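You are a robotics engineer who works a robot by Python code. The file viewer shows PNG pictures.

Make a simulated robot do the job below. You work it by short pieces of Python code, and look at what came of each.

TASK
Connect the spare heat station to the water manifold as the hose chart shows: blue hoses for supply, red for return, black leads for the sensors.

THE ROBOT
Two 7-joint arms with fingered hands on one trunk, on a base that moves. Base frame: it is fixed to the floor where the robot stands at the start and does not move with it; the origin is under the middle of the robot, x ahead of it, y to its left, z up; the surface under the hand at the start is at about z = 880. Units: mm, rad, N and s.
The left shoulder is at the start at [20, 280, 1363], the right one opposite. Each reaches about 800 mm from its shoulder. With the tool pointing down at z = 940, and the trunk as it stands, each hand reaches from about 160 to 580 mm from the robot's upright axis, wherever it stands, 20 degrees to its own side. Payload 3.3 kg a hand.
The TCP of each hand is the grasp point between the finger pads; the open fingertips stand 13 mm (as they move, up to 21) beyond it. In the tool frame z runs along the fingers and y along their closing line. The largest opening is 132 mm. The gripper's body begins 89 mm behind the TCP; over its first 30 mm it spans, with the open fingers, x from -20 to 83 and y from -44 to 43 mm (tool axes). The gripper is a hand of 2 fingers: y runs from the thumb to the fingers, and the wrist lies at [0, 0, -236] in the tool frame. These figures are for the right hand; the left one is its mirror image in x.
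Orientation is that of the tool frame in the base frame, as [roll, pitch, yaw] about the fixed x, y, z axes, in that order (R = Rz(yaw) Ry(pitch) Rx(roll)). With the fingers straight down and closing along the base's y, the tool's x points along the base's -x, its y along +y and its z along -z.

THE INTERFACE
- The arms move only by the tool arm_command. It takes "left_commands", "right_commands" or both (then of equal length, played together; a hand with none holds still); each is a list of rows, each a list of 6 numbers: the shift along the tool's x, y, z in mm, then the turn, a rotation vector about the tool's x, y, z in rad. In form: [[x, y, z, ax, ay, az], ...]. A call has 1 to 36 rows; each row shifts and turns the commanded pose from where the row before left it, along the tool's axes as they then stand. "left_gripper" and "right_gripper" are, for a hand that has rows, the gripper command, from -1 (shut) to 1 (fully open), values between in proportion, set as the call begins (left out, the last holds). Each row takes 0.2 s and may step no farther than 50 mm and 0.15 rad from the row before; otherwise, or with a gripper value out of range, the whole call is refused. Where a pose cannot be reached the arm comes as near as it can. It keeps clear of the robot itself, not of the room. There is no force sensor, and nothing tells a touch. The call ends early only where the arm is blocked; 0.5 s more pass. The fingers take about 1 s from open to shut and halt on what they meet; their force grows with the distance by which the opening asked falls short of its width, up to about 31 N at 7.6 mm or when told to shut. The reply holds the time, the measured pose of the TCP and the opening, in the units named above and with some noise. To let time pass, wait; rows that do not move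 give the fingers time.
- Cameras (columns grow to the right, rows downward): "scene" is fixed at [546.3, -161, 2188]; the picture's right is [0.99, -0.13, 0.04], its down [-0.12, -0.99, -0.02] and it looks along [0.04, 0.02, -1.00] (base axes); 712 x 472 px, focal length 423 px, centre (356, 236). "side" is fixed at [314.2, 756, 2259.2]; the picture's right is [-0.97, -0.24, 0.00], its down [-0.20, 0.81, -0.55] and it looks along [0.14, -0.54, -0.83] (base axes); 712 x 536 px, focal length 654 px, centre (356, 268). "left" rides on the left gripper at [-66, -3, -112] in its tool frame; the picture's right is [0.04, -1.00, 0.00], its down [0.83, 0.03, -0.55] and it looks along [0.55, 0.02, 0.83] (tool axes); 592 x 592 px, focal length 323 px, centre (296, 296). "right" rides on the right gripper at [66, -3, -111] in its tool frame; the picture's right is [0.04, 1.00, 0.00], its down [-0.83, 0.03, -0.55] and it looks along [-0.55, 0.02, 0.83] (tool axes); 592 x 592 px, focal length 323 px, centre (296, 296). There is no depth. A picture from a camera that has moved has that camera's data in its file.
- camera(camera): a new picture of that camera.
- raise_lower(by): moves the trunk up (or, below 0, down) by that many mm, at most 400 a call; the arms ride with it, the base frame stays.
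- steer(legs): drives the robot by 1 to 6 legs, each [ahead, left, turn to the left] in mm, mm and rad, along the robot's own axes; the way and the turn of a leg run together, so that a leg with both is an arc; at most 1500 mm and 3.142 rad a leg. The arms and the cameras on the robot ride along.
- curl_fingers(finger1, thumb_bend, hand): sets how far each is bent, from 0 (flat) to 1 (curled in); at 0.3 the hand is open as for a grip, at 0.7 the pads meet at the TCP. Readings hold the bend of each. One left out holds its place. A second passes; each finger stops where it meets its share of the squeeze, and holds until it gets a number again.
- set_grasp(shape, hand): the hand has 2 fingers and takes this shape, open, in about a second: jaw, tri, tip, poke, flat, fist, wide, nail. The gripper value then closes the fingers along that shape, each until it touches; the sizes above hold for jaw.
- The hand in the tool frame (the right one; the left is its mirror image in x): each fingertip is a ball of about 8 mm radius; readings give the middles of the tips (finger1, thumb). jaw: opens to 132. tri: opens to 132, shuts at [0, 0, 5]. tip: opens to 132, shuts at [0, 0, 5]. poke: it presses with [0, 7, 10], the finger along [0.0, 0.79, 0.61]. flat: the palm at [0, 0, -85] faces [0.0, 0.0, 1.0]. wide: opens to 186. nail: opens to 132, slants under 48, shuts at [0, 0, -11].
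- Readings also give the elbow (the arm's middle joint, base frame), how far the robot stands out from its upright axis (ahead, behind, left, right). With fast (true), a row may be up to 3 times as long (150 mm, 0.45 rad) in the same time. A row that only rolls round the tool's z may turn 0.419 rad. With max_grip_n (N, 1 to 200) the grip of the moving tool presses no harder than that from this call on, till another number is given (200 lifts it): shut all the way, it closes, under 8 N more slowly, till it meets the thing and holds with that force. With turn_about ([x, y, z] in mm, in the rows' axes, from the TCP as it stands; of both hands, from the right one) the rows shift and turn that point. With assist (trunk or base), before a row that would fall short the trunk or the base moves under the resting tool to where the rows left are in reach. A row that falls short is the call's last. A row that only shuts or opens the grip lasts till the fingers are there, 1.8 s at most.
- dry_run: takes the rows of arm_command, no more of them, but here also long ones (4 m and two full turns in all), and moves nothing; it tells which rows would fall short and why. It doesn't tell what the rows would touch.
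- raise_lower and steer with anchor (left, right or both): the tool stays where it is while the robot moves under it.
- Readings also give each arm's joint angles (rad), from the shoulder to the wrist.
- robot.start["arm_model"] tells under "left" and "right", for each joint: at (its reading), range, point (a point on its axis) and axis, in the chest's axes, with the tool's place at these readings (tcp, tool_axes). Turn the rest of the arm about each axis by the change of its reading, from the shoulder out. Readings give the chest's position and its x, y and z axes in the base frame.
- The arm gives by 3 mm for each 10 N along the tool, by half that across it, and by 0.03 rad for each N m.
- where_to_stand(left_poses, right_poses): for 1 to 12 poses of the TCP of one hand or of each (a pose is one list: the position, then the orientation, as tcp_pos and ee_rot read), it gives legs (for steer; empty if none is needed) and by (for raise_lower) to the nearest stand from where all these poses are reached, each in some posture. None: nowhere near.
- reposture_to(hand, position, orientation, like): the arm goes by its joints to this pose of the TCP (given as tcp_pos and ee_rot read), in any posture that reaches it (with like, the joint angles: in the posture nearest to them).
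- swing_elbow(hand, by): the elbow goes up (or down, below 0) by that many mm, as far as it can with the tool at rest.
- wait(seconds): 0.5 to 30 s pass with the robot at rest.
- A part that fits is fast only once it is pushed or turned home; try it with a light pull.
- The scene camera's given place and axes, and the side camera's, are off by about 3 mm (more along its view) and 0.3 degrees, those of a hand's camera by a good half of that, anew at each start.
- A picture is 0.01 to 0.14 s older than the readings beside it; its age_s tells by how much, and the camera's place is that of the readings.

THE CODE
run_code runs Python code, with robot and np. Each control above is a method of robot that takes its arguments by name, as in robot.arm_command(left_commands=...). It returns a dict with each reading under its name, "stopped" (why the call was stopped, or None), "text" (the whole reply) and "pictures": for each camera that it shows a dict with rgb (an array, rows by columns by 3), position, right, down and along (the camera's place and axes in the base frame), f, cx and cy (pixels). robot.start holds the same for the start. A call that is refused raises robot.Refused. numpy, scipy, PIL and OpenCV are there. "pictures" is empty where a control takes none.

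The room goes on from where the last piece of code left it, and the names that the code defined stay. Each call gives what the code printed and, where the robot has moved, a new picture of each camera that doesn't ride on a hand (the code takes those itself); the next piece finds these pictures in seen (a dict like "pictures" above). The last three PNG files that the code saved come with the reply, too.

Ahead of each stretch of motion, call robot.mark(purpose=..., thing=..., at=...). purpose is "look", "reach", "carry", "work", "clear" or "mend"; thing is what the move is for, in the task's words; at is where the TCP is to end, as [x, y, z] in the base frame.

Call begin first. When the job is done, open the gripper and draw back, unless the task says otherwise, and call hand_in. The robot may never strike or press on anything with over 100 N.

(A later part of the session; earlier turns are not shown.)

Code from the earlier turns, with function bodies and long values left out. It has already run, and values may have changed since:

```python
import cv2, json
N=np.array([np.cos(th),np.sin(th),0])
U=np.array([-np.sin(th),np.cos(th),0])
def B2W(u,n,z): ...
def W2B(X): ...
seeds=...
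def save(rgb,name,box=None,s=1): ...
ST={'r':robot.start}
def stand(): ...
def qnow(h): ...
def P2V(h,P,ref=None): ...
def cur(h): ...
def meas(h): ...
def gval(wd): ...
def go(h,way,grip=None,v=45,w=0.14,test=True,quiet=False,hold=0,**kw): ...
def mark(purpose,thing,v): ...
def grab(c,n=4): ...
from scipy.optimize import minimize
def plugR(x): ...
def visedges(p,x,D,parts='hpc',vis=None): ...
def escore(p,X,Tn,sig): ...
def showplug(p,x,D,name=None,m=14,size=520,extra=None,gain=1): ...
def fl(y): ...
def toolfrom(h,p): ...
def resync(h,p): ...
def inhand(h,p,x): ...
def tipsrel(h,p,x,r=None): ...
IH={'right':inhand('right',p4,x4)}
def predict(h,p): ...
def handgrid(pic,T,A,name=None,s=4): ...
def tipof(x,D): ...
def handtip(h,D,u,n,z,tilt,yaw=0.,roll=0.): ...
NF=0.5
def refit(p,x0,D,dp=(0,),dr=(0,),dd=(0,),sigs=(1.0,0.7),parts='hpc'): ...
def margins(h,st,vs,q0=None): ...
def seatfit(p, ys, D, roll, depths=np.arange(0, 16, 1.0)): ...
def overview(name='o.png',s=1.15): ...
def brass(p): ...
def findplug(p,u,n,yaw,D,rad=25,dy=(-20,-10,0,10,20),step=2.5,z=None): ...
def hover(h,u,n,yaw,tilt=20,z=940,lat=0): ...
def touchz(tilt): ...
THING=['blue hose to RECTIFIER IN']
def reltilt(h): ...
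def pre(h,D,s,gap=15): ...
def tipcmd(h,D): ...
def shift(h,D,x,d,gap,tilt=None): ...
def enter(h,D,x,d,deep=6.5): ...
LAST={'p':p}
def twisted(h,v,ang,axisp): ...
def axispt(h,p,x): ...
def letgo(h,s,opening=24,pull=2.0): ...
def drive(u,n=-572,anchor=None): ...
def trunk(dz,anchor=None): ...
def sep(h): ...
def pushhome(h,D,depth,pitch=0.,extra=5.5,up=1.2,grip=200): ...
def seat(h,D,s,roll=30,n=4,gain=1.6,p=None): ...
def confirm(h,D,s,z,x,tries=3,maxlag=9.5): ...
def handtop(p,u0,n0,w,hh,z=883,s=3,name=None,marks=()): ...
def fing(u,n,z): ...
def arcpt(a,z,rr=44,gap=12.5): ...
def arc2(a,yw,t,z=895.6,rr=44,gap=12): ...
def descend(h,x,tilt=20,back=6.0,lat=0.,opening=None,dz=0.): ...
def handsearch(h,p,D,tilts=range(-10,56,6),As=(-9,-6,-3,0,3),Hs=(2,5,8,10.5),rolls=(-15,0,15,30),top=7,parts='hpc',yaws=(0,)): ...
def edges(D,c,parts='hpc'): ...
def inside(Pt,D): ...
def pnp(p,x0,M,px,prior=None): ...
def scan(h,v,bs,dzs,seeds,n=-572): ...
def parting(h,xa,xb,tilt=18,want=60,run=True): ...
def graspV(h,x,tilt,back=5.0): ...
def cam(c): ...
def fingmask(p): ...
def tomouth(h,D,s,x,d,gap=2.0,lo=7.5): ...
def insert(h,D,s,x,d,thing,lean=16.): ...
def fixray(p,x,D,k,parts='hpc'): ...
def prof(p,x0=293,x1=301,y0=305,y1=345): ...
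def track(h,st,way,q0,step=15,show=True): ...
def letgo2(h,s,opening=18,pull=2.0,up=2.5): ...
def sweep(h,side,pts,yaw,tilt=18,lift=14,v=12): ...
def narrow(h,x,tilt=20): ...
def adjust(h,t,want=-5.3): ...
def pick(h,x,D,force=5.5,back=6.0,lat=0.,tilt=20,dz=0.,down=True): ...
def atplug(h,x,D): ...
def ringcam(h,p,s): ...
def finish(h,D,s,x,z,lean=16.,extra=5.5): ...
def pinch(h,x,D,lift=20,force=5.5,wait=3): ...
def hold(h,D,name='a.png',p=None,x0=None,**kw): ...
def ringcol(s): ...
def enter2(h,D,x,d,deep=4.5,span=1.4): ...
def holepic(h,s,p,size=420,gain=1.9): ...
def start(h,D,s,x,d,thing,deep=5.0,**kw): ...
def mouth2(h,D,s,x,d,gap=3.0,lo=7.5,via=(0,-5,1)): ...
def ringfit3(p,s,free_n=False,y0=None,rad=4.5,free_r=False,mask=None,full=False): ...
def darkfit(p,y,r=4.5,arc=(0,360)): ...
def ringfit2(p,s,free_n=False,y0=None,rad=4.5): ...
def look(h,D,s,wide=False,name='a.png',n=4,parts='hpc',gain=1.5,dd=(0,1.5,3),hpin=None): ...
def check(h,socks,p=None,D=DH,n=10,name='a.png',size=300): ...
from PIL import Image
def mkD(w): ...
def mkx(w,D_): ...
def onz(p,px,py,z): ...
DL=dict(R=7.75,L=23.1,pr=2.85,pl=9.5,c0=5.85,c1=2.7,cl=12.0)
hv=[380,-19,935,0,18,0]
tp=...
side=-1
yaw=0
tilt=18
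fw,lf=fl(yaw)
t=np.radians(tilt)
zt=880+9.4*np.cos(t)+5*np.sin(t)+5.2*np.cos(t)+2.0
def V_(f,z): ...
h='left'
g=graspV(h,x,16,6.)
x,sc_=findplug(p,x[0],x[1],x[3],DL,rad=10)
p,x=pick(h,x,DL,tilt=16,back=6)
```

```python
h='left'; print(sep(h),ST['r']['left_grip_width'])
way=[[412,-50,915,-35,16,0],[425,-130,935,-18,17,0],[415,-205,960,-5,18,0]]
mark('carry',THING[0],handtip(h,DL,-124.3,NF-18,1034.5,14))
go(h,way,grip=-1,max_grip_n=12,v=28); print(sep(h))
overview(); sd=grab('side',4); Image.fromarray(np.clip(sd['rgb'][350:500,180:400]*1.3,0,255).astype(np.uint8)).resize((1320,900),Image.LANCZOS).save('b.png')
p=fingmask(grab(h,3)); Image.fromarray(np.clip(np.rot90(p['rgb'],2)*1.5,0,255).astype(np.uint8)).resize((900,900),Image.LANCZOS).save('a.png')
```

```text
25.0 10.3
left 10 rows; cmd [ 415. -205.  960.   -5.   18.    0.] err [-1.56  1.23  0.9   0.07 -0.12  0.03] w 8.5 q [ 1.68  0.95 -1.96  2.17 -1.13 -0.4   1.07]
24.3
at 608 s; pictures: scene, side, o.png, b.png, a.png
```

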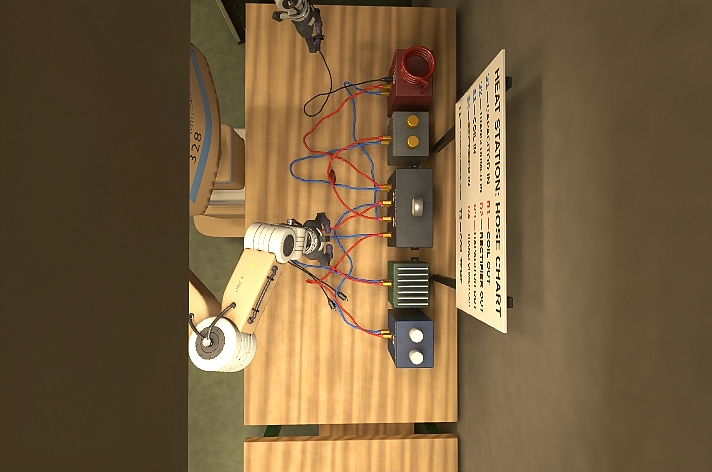

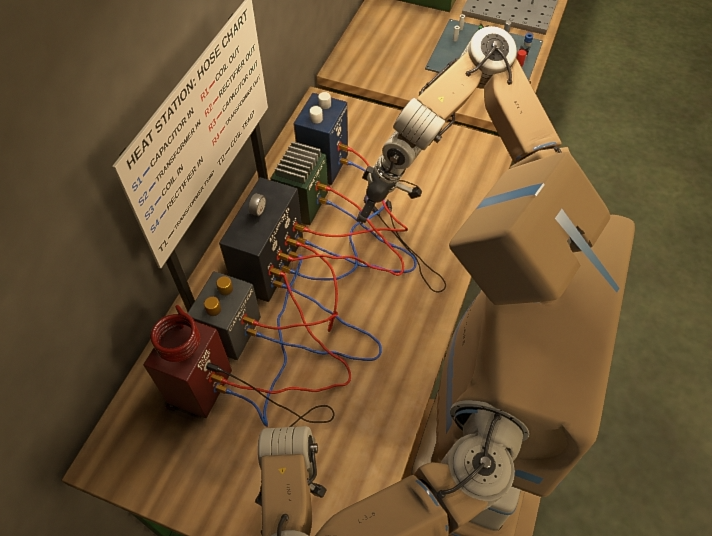

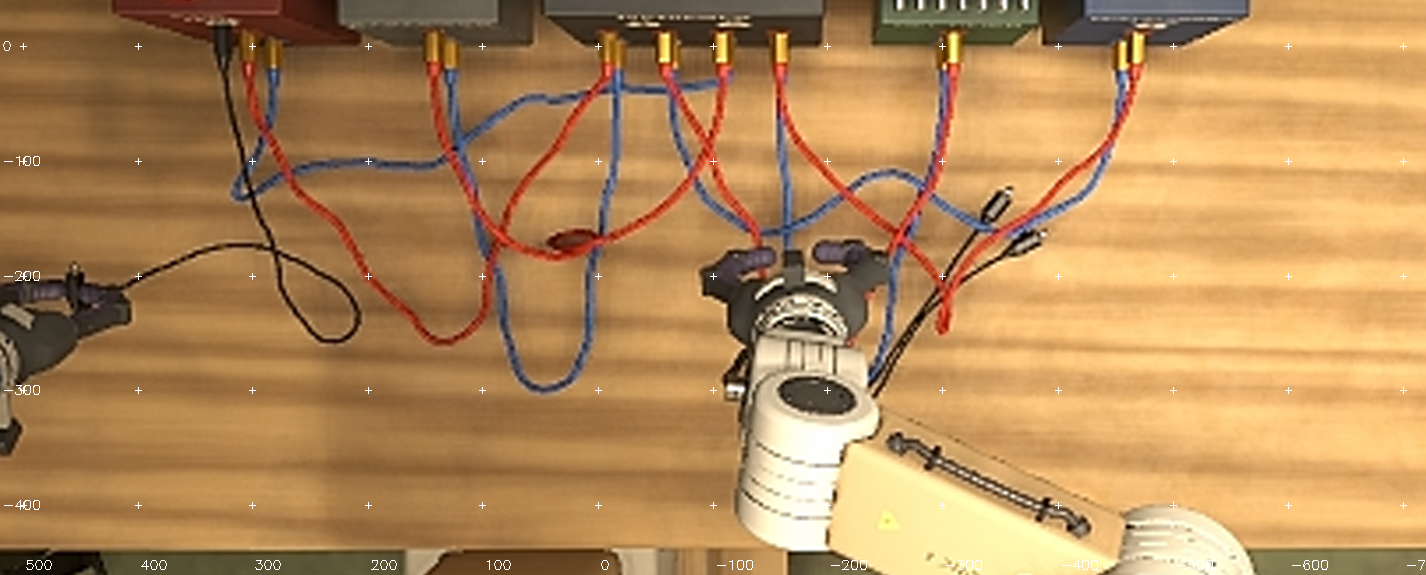

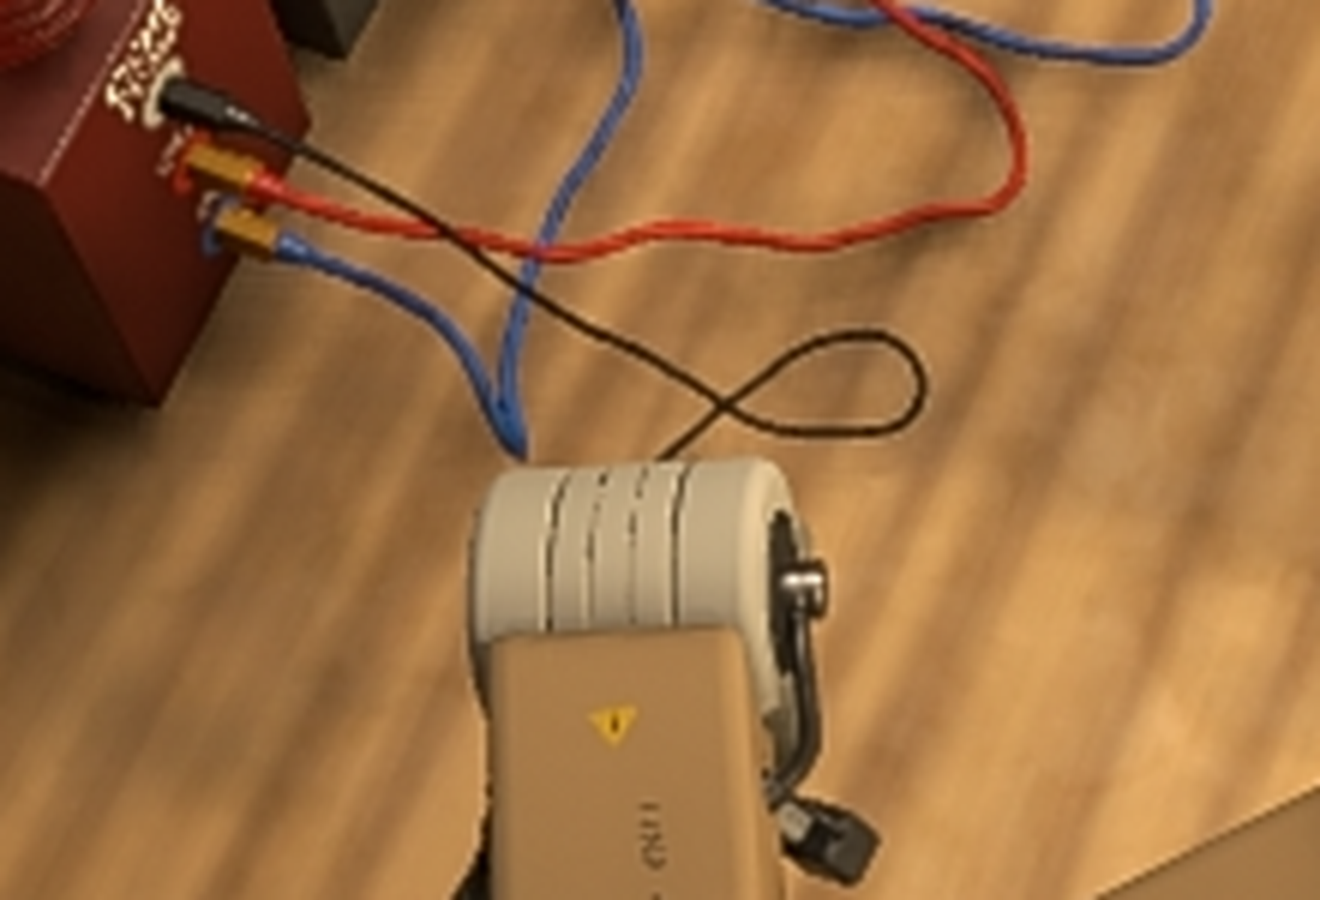

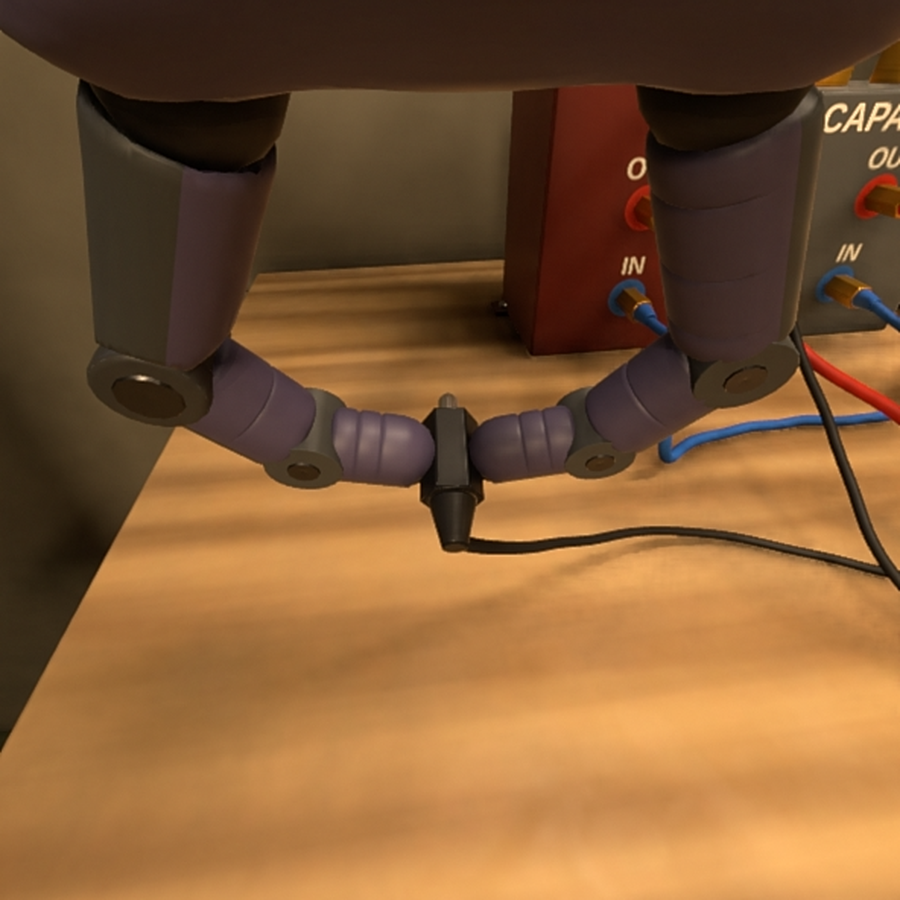

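```python
bs=[-355,-320,-285,-250,-200,-150,-100]
print('left T2');  scan('left',[-125,-15,1026,0,12,0],bs,[0,-60],seeds['left']+[qnow('left')])
print('right pick K2b'); scan('right',[-372,-175,878,-60,15,0],bs,[0,-60,-120],seeds['right']+[qnow('right')])
print('left pick K2b'); scan('left',[-372,-175,878,-60,15,0],bs,[0,-60,-120],seeds['left']+[qnow('left')])
print('right traT'); scan('right',[-449,-15,1026,0,12,0],bs,[0,-60],seeds['right']+[qnow('right')])
print('left pick at -375,-250,10'); scan('left',[-375,-250,878,10,15,0],bs,[0,-60,-120],seeds['left']+[qnow('left')])
print('right far'); scan('right',[-930,-400,1120,-60,25,0],bs,[0,-60,-120],seeds['right']+[qnow('right')])
p,x,im=hold('left',DL)
```

```text
left T2
   b   -355  -320  -285  -250  -200  -150  -100
   0   0.39  0.39  0.36  0.25  0.15 -1.00 -1.00
 -60   0.36  0.36  0.36  0.25  0.14  0.02 -1.00
right pick K2b
   b   -355  -320  -285  -250  -200  -150  -100
   0   0.07  0.18  0.27  0.29  0.28  0.30  0.33
 -60   0.09  0.14  0.16  0.23  0.26  0.28  0.30
-120  -1.00  0.06  0.17  0.24  0.27  0.28  0.28
left pick K2b
   b   -355  -320  -285  -250  -200  -150  -100
   0   0.30  0.17  0.04 -1.00 -1.00 -1.00 -1.00
 -60   0.32  0.20  0.06 -1.00 -1.00 -1.00 -1.00
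-120   0.33  0.21  0.09 -1.00 -1.00 -1.00 -1.00
right traT
   b   -355  -320  -285  -250  -200  -150  -100
   0   0.20  0.27  0.39  0.39  0.40  0.40  0.40
 -60   0.13  0.28  0.36  0.36  0.36  0.35  0.35
left pick at -375,-250,10
   b   -355  -320  -285  -250  -200  -150  -100
   0   0.23  0.12 -1.00 -1.00 -1.00 -1.00 -1.00
 -60   0.19  0.12 -1.00 -1.00 -1.00 -1.00 -1.00
-120   0.01  0.05 -1.00 -1.00 -1.00 -1.00 -1.00
right far
   b   -355  -320  -285  -250  -200  -150  -100
   0   0.02  0.16  0.31  0.36  0.41  0.49  0.60
 -60   0.02  0.16  0.25  0.27  0.32  0.38  0.48
-120  -1.00  0.17  0.18  0.20  0.24  0.30  0.38
held: plug [ 414.3 -204.9  967.8   -5.5   15.7    0.9] score [1.04, 1.04, 1.04] rel tilt [2.2, 2.3, 2.4] rel yaw -0.5 tips [0.3 0.5 4.4]
at 608 s; pictures: a.png
```

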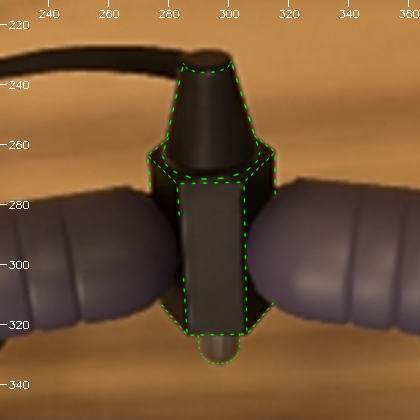

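```python
h='left'
way=[[425,-185,1040,-2,17,0],[400,-150,1110,0,16,0],[320,-125,1115,0,14,0],[245,-115,1085,0,13,0]]
_=track(h,stand(),[list(cur(h))]+way,qnow(h))
go(h,way,grip=-1,max_grip_n=13,v=32); print(sep(h))
overview(); sd=grab('side',4); Image.fromarray(np.clip(sd['rgb'][330:480,180:400]*1.3,0,255).astype(np.uint8)).resize((1320,900),Image.LANCZOS).save('b.png')
```

```text
[ 425. -185. 1040.   -2.   17.    0.] (0.26, 5) [ 2.01  0.92 -2.05  2.14 -1.2  -0.12  1.14]
[ 400. -150. 1110.    0.   16.    0.] (0.26, 5) [ 2.23  0.72 -2.12  1.96 -1.19  0.15  1.19]
[ 320. -125. 1115.    0.   14.    0.] (0.29, 5) [ 2.19  0.42 -2.12  1.77 -1.12  0.27  1.31]
[ 245. -115. 1085.    0.   13.    0.] (0.36, 5) [ 2.09  0.17 -2.11  1.6  -1.08  0.28  1.41]
left 13 rows; cmd [ 245. -115. 1085.    0.   13.    0.] err [ 0.37 -0.15  0.9   0.02  0.12  0.14] w 7.8 q [ 2.05  0.22 -1.99  1.62 -1.19  0.22  1.39]
23.0
at 612 s; pictures: scene, side, o.png, b.png
```

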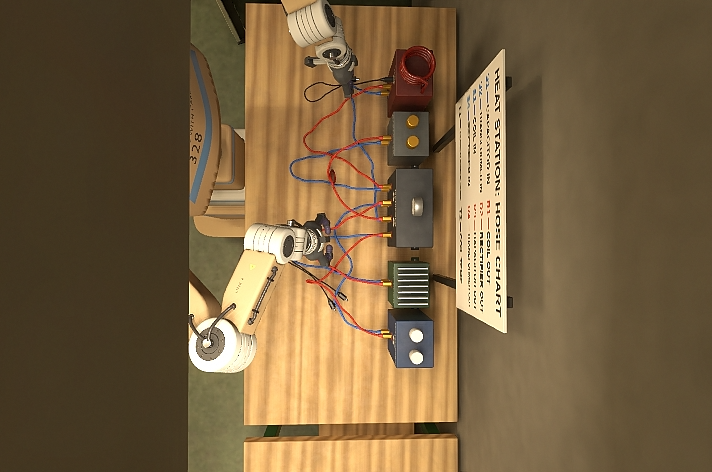

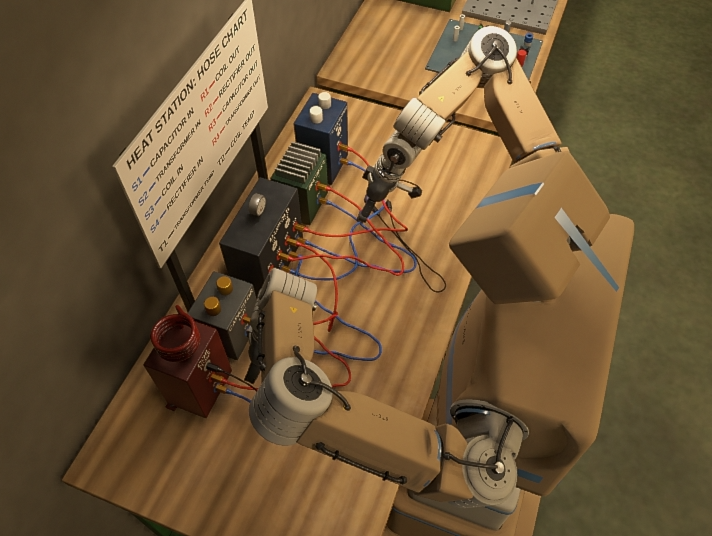

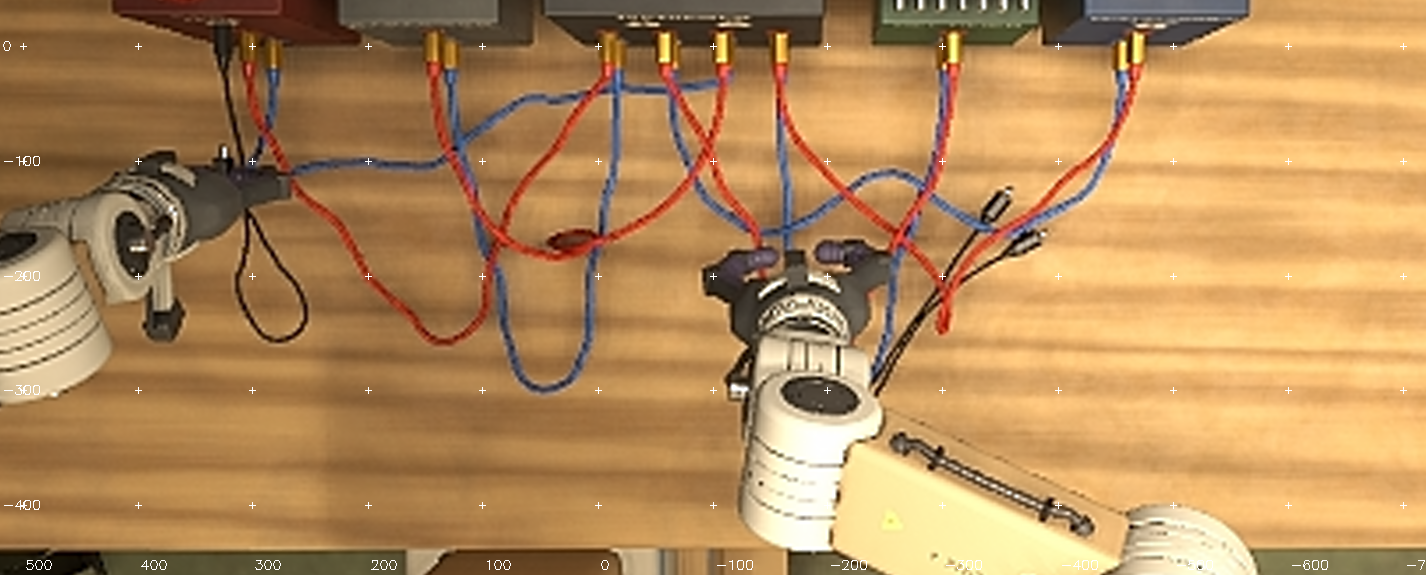

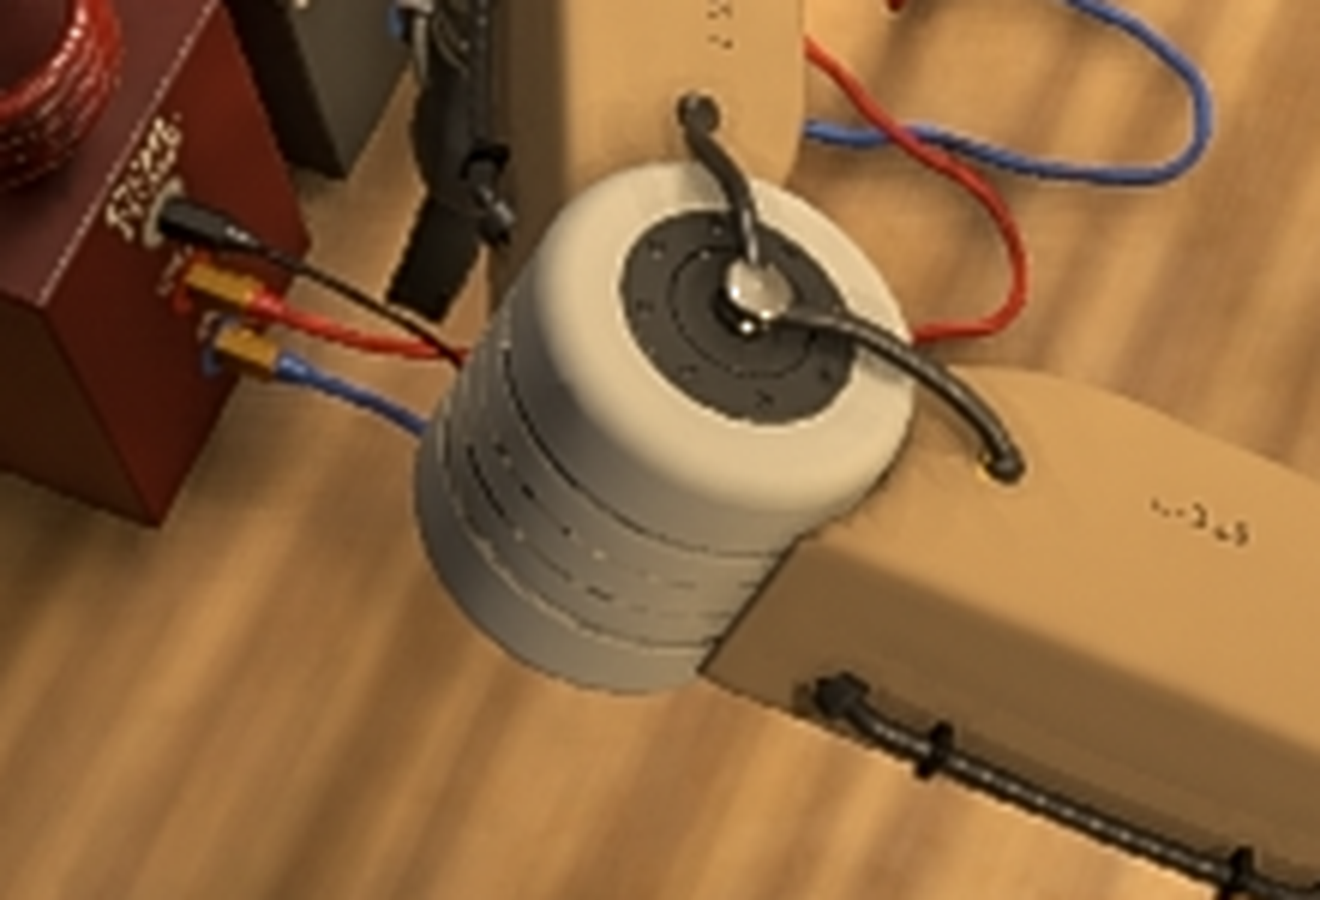

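```python
h='left'; p,x,im=hold(h,DL); print(ST['r']['left_fingertips'])
Image.fromarray(np.clip(np.rot90(p['rgb'],2)*1.5,0,255).astype(np.uint8)).resize((900,900),Image.LANCZOS).save('b.png')
```

```text
held: plug [ 244.8 -120.9 1097.1   -0.7   10.4    4.6] score [0.71, 0.68, 0.68] rel tilt [2.6, -0.1, -0.1] rel yaw -0.8 tips [ 5.6 -0.4 -1. ]
[[0.3, 10.8, -10.7], [1.0, -12.2, -12.3]]
at 612 s; pictures: a.png, b.png
```

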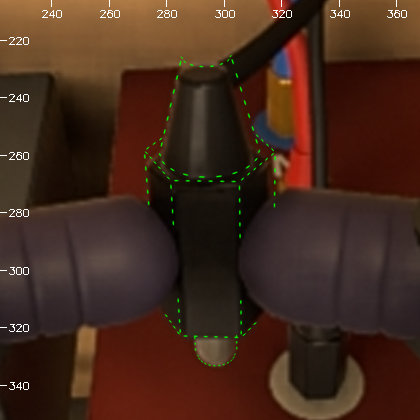

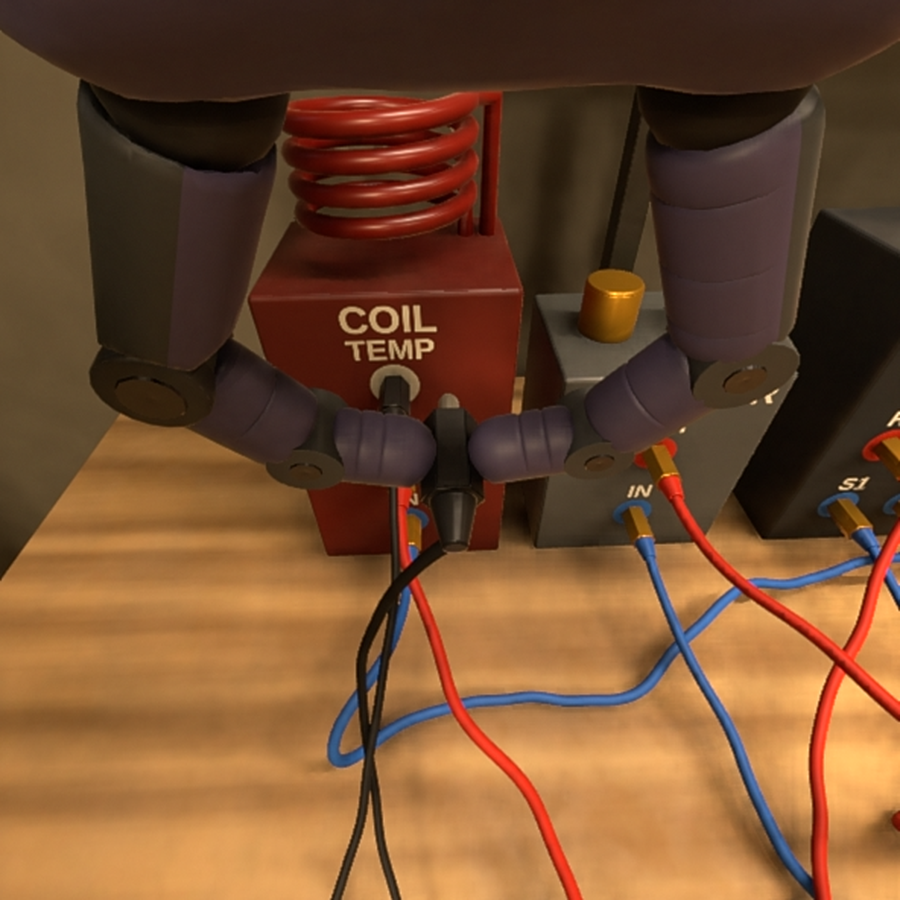

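```python
h='left'; mark('carry',THING[0],[-125,-42,1027])
drive(-264); print(sep(h),ST['r']['left_grip_width'],cur(h).round(1))
overview(); p,x,im=hold(h,DL)
Image.fromarray(np.clip(np.rot90(p['rgb'],2)*1.5,0,255).astype(np.uint8)).resize((900,900),Image.LANCZOS).save('b.png')
```

```text
stand [-261.47 -568.06  -54.9     0.01]
23.0 7.8 [-113.3 -107.7 1085.    -0.    13.1    0.1]
held: plug [-113.4 -103.9 1088.5   -1.1   23.    -2.8] score [0.75, 0.74, 0.74] rel tilt [-10.0, 0.0, 0.1] rel yaw -1.1 tips [-1.1  0.2  9.9]
at 615 s; pictures: scene, side, o.png, a.png, b.png
```

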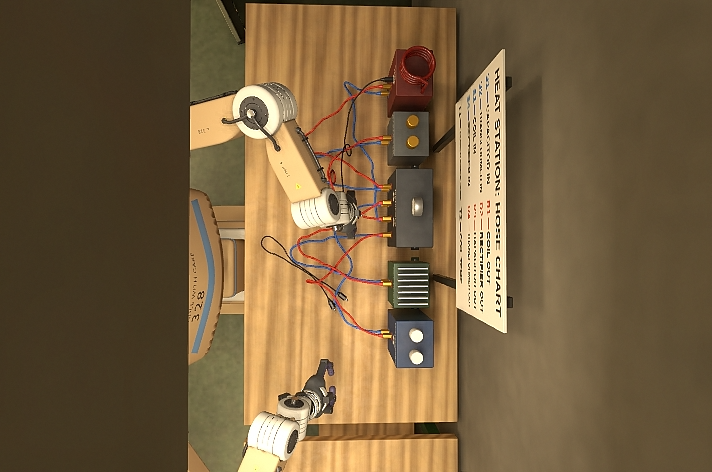

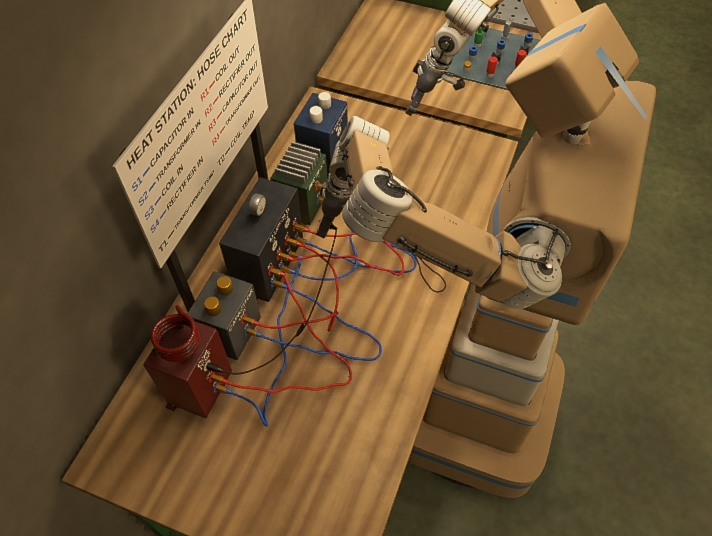

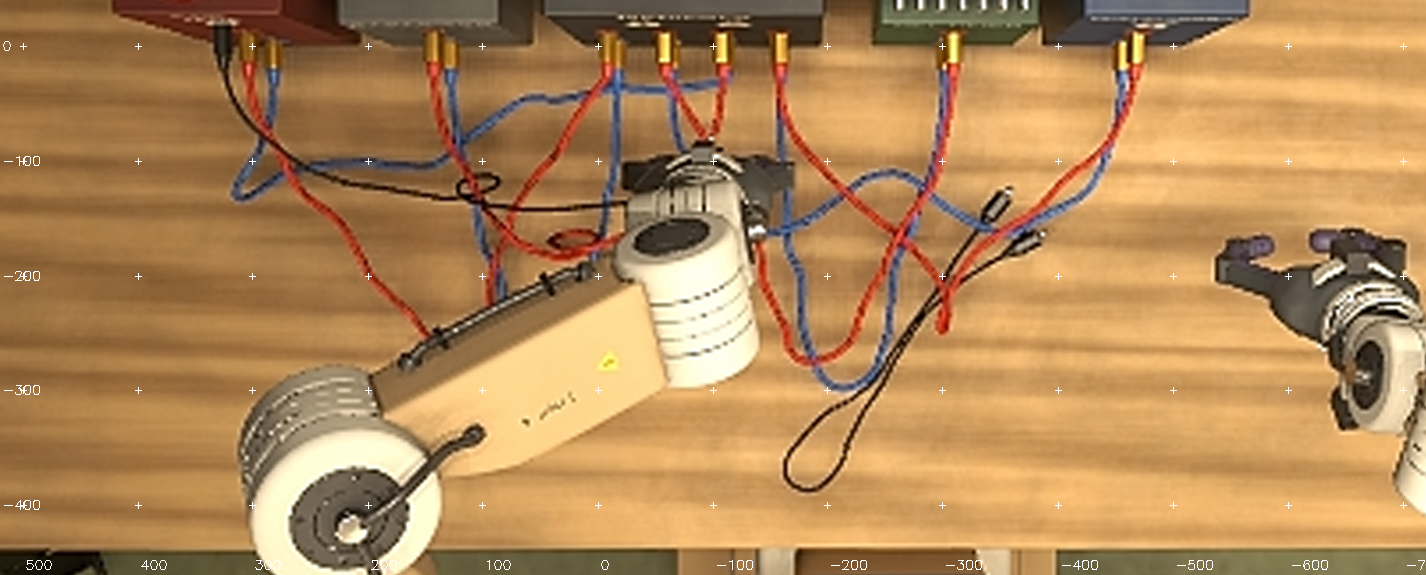

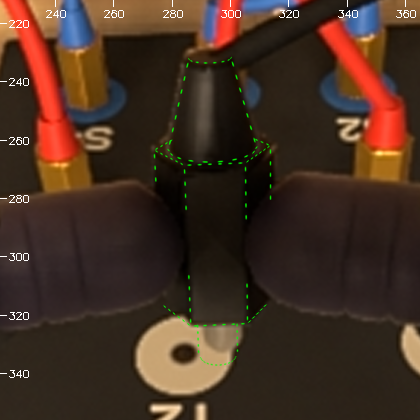

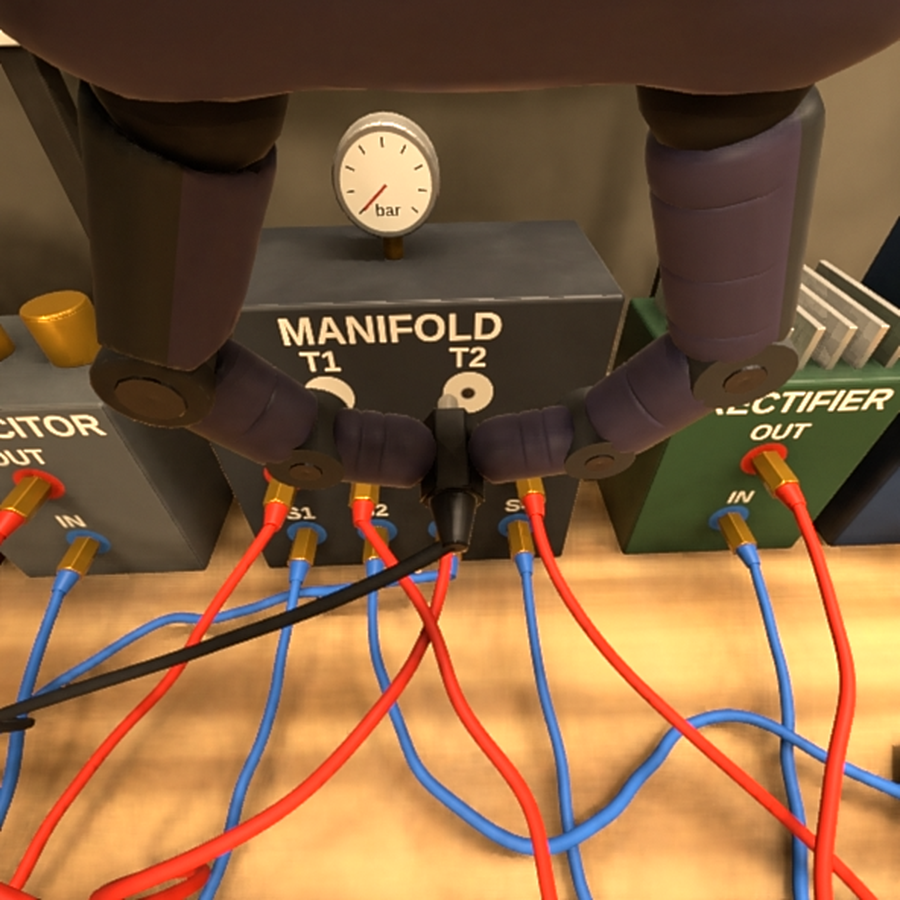

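```python
def darkgrad(p,k=55.,o=10.):
    for sig in (0.7,1.0,1.2,1.5,2.0):
        I=np.log(np.asarray(p['rgb'],np.float32)+o)*k; I=cv2.GaussianBlur(I,(0,0),sig)
        p[('g',sig)]=np.stack([cv2.Sobel(I,cv2.CV_32F,1,0,ksize=1)/2,cv2.Sobel(I,cv2.CV_32F,0,1,ksize=1)/2],-1).reshape(I.shape[0],I.shape[1],6)
    return p
def fitK(h,p,D,h0=4.4,lam=0.01,rels=(-6,-2,2,6,10),xs=(-3,0,2),show=3,roll=0.):
    T,A=toolfrom(h,p); tv=P2V(h,(T,A)); tm=T+A@np.array([0.3,-0.3,-11.2]); out=[]
    def mk(w):
        x=np.array([0,0,0,tv[3]+w[3],tv[4]-w[4],w[5]]); x[:3]=W2B(tm-plugR(np.r_[x[:5],0])@w[:3]); return x
    for rel in rels:
        for x0 in xs:
            w=np.array([x0,0,h0,-0.5,rel,roll])
            for sig in (1.2,0.7):
                v=visedges(p,mk(w),D,'hpc')[2]
                o=minimize(lambda ww:-escore(p,*visedges(p,mk(ww),D,'hpc',v)[:2],sig)+lam*(ww[2]-h0)**2,w,method='Nelder-Mead',options=dict(initial_simplex=w+np.vstack([np.zeros(6),np.diag([.6,.4,.6,1.5,1.5,3])]),xatol=.03,fatol=1e-4,adaptive=True)); w=o.x
            out.append((-o.fun,w))
    out.sort(key=lambda a:-a[0])
    for s_,w in out[:show]: print(round(s_,3),w.round(1))
    return mk(out[0][1]),out[0][1]
h='left'; p=darkgrad(fingmask(grab(h,10))); x,w=fitK(h,p,DL,show=6); IH[h]=inhand(h,p,x)
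save(showplug(p,x,DL,size=600,m=16,gain=2.6),'a.png')
```

```text
0.981 [-0.6 -0.6  5.5 -0.1  1.9  1.1]
0.978 [-0.6 -0.6  5.5 -0.1  1.9  1.9]
0.975 [ 0.2 -0.2  5.   0.9  1.3 -2. ]
0.975 [ 0.2 -0.2  5.   0.9  1.4 -2. ]
0.975 [ 0.2 -0.2  5.   0.9  1.3 -2. ]
0.975 [ 0.2 -0.2  4.9  0.9  1.4 -2. ]
at 615 s; pictures: a.png
```

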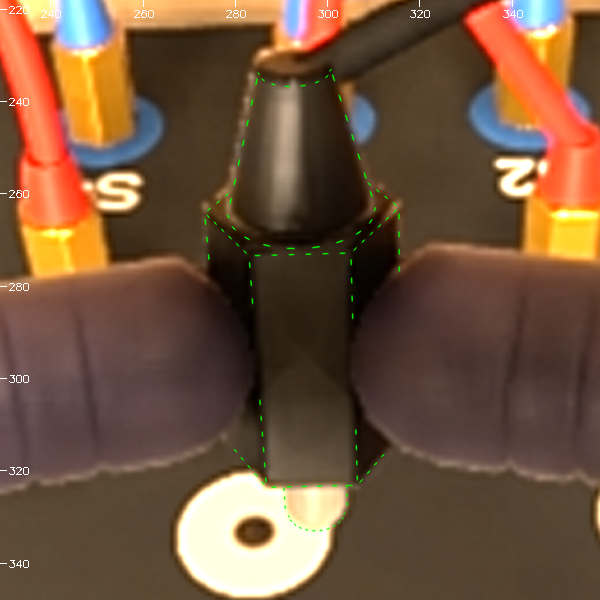

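```python
def lookK(h,D,s,name='a.png',n=8,h0=4.4,lam=0.02,blend=0.8,**kw):
    cam(h); p=darkgrad(fingmask(grab(h,n))); tv=P2V(h,toolfrom(h,p)); x0=predict(h,p); r0=tv[4]-x0[4]; t0=np.mean(tipsrel(h,p,x0),0)
    x,w=fitK(h,p,D,h0=h0,lam=lam,rels=kw.get('rels',(r0-6,r0-2,r0+2)),xs=(t0[0]-1,t0[0]+1),show=2,roll=(x0[5]+30)%60-30); IH[h]=inhand(h,p,x)
    ys,sc,X=ringfit2(p,s,rad=6); y2,sc2,X=ringfit2(p,s,free_n=True,y0=ys,rad=0.1)
    hole=np.array([ys[0],ys[2],ys[1]]); r_=B2W(*hole)-p['position']; LAST['ray']=np.array([r_@U,r_@N,r_[2]])/(r_@N)
    dn=y2[2]-NF
    if abs(dn)<5: hole=hole+LAST['ray']*dn*blend
    d=tipof(x,D)-hole; LAST['p']=p
    print('tip-hole',d.round(1),'off ray',(d-LAST['ray']*d[1])[[0,2]].round(1),'yaw %.1f pitch %.1f roll %.0f rel %.1f'%(x[3],x[4],x[5],tv[4]-x[4]),'ring',ys[:2].round(1),round(y2[2],1),round(sc,2),'hand',tv.round(1))
    im=showplug(p,x,D,size=420,m=26,extra=[(X,(255,255,0))],gain=1.8)
    if name: save(np.hstack([im,holepic(h,s,p,gain=1.4)]),name)
    return p,x,d,im
h='left'; g=handtip(h,DL,-124.3,NF-14,1035,9); mark('carry',THING[0],g); print(g.round(1))
go(h,[g+[2,-22,14,0,1,0],g],grip=-1,max_grip_n=13,v=22,hold=1)
p,x,d,im=lookK(h,DL,'T2')
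```

```text
[-125.2  -34.2 1026.7    0.     9.     0. ]
left 7 rows; cmd [-125.2  -34.2 1026.7    0.     9.     0. ] err [-1.58 -0.98  1.69 -0.01  0.17 -0.09] w 7.5 q [ 1.84 -0.05 -2.18  0.94 -1.11  0.44  1.06]
1.025 [ 1.1 -0.6  4.4 -0.   1.   1.1]
1.025 [ 1.1 -0.6  4.5 -0.   1.   1.1]
tip-hole [ -0.6 -16.1   6. ] off ray [-0.9 -7.1] yaw -0.0 pitch 8.0 roll 1 rel 1.0 ring [-125.8 1032.1] 1.0 0.64 hand [-127.3  -34.2 1028.3   -0.     9.    -0.2]
at 617 s; pictures: scene, side, a.png
```

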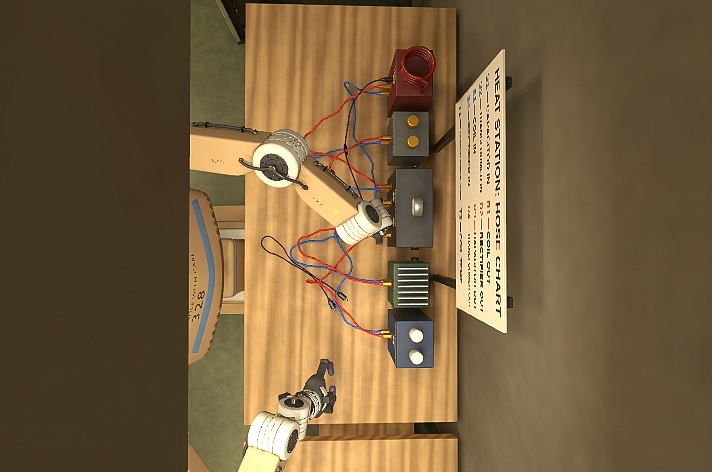

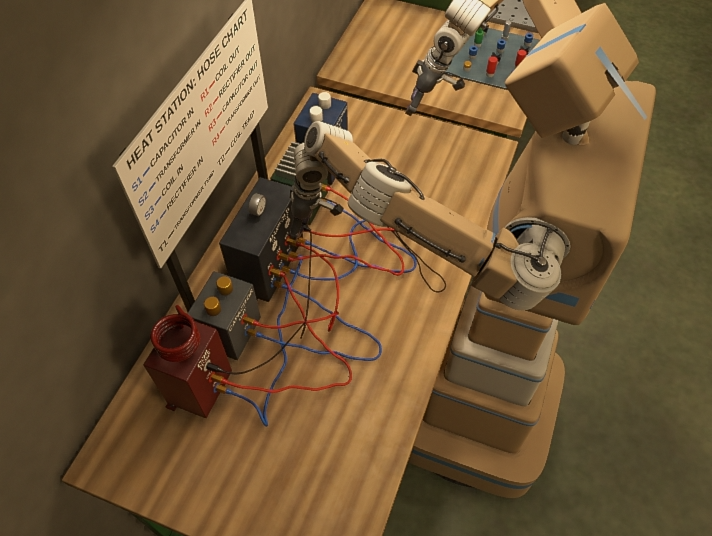

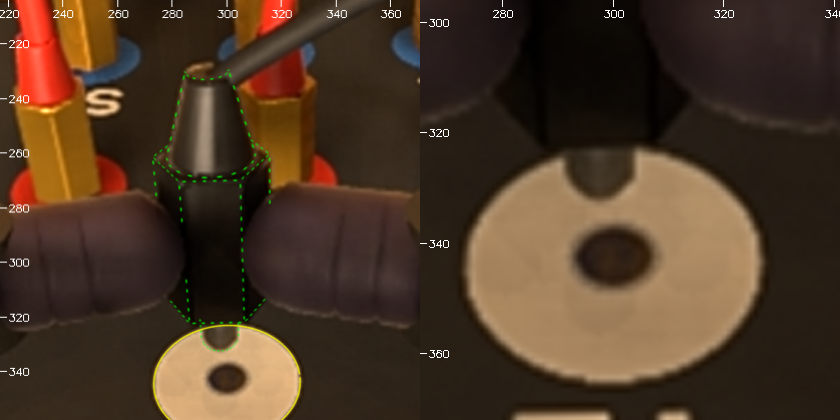

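```python
h='left'
g=shift(h,DL,x,d,3.0,tilt=6.5)+[0,0,1.5,0,0,0]; mark('work',THING[0],g+[0,13,0,0,0,0])
go(h,[g+[0,-5,1,0,0,0],g],v=6,w=0.07,hold=1,grip=-1,max_grip_n=13)
p,x,d,im=lookK(h,DL,'T2')
Image.fromarray(np.clip(np.rot90(p['rgb'],2)*1.5,0,255).astype(np.uint8)).resize((888,888),Image.LANCZOS).save('b.png')
```

```text
left 5 rows; cmd [-124.6  -21.5 1023.1    0.1    6.5    0. ] err [ 0.29 -0.09  1.45 -0.02  0.09  0.03] w 7.5 q [ 1.78 -0.18 -2.36  0.64 -1.09  0.68  0.96]
1.01 [ 1.  -0.7  4.6  0.1 -0.2  1.3]
1.01 [ 1.  -0.7  4.6  0.1 -0.2  1.3]
tip-hole [ 1.7 -1.4  1. ] off ray [ 1.6 -0.4] yaw 0.1 pitch 6.7 roll 1 rel -0.2 ring [-125.9 1033.2] 2.1 0.65 hand [-125.3  -19.1 1024.     0.     6.5   -0.1]
at 619 s; pictures: scene, side, a.png, b.png
```

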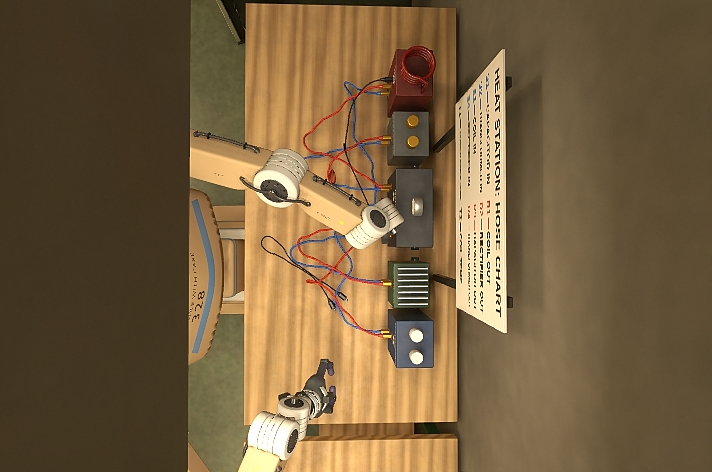

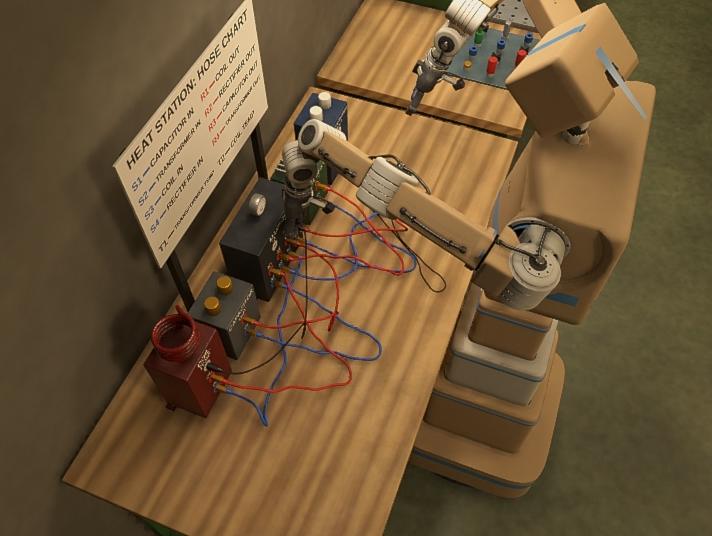

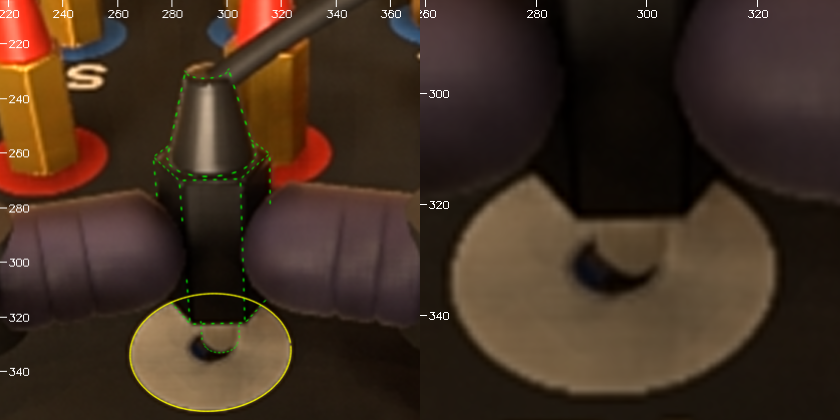

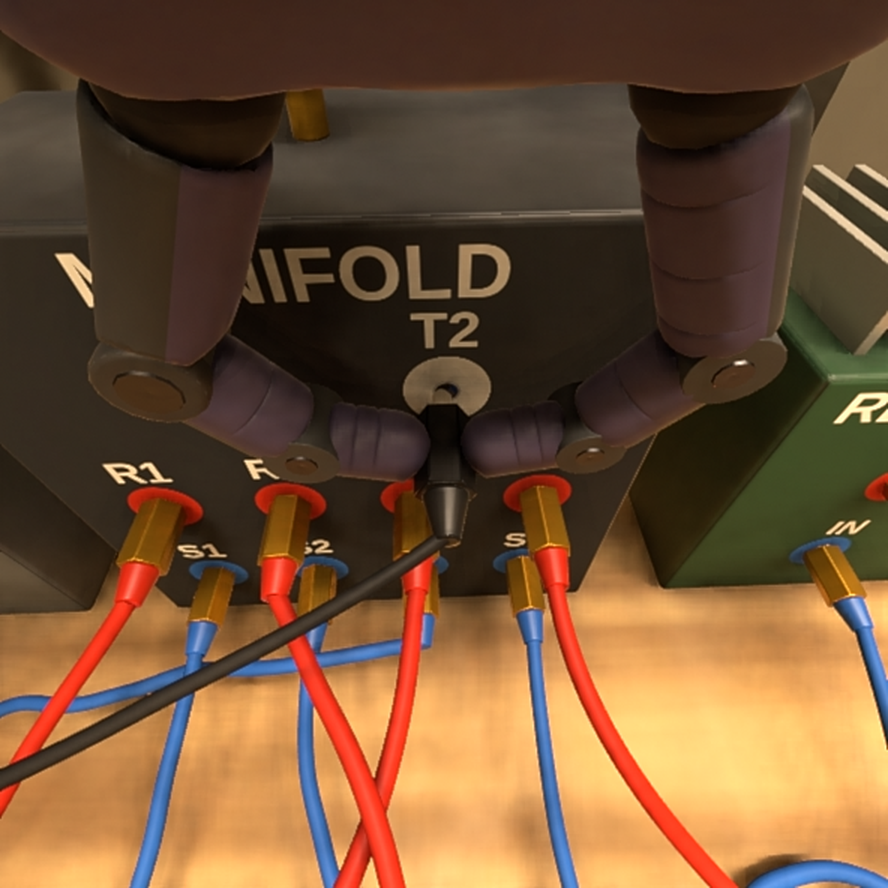

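```python
h='left'; c=cur(h)
go(h,[c+[-1.7,-0.2,0.3,0,0,0]],v=2,hold=1)
p,x,d,im=lookK(h,DL,'T2')
```

```text
left 2 rows; cmd [-126.3  -21.7 1023.4    0.1    6.5    0. ] err [-0.79  0.46  0.05 -0.13  0.09  0.03] w 7.5 q [ 1.78 -0.19 -2.36  0.64 -1.09  0.68  0.96]
1.003 [ 1.  -0.7  4.6  0.4  0.1 -4.2]
0.991 [ 0.9 -0.5  4.7 -0.1 -0.6  0.5]
tip-hole [-1.  -2.5  0.9] off ray [-1.  -1.5] yaw 0.4 pitch 6.4 roll -4 rel 0.1 ring [-125.2 1032.8] 1.5 0.66 hand [-127.4  -20.7 1024.1    0.1    6.5   -0.1]
at 619 s; pictures: scene, side, a.png
```

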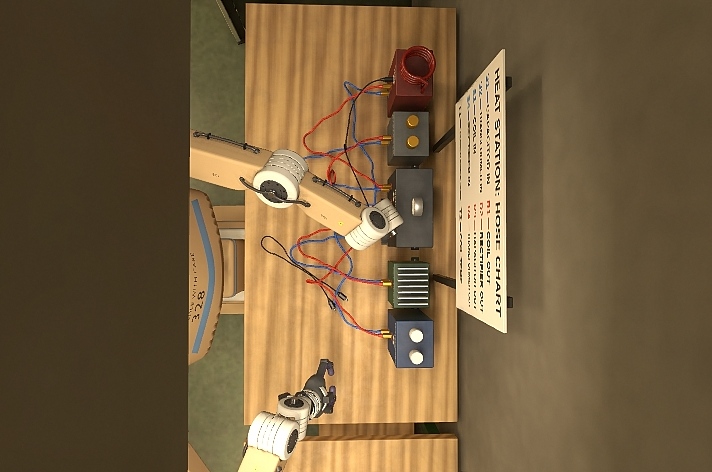

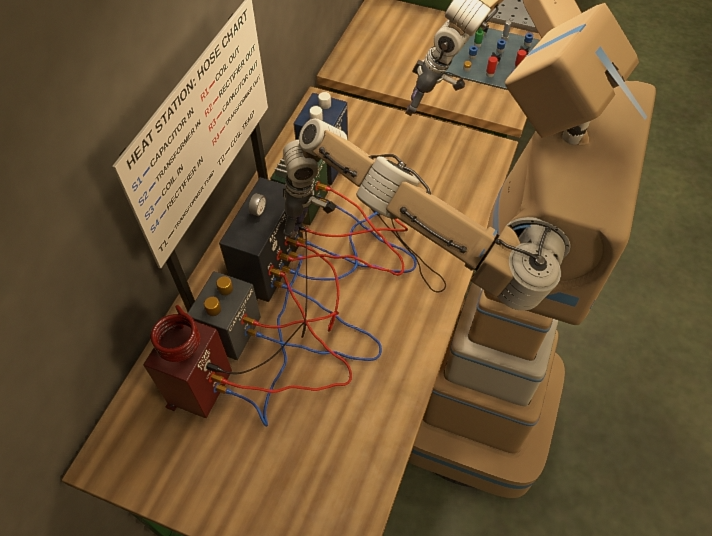

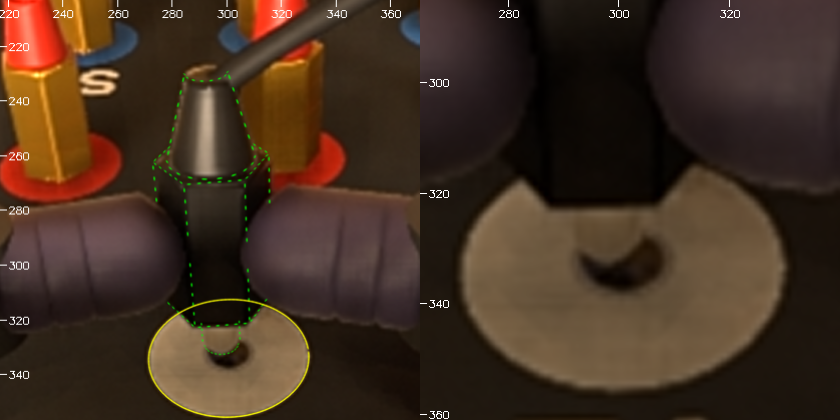

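```python
h='left'; d2=d.copy(); d2[0]*=0.75
enter2(h,DL,x,d2,deep=4.8,span=1.8)
def seatK(h,s,roll=0,n=8):
    p=darkgrad(fingmask(grab(h,n))); ys,sc,X=ringfit2(p,s,rad=6); y2,sc2,X=ringfit2(p,s,free_n=True,y0=ys,rad=0.1)
    if abs(y2[2]-NF)>5: y2=ys
    z,x,s_=seatfit(p,y2,DL,roll,depths=np.arange(0,11,1.)); tv=P2V(h,toolfrom(h,p)); LAST['p']=p
    print('depth %.1f yaw %.1f pitch %.1f roll %.0f'%tuple(z),'score %.2f'%s_,'tips',np.mean(tipsrel(h,p,x),0).round(1),'ring',y2[:3].round(1),round(sc2,2),'hand',tv.round(1))
    return p,x,z,np.hstack([showplug(p,x,DL,size=420,m=18,gain=1.9,extra=[(X,(255,255,0))]),holepic(h,s,p,gain=1.6)])
p,x,z,im=seatK(h,'T2'); save(im,'a.png')
```

```text
left 7 rows; cmd [-125.6  -14.3 1022.7    0.1    6.5    0. ] err [-0.37 -1.69 -0.66 -0.13 -0.03  0.03] w 6.8 q [ 1.76 -0.23 -2.45  0.56 -1.05  0.77  0.96]
depth 1.7 yaw -0.2 pitch 4.4 roll -0 score 0.98 tips [1.8 0.6 3.5] ring [-124.9 1030.     2.3] 0.7 hand [-125.7  -14.5 1021.1   -0.1    6.3   -0.1]
at 621 s; pictures: scene, side, a.png
```

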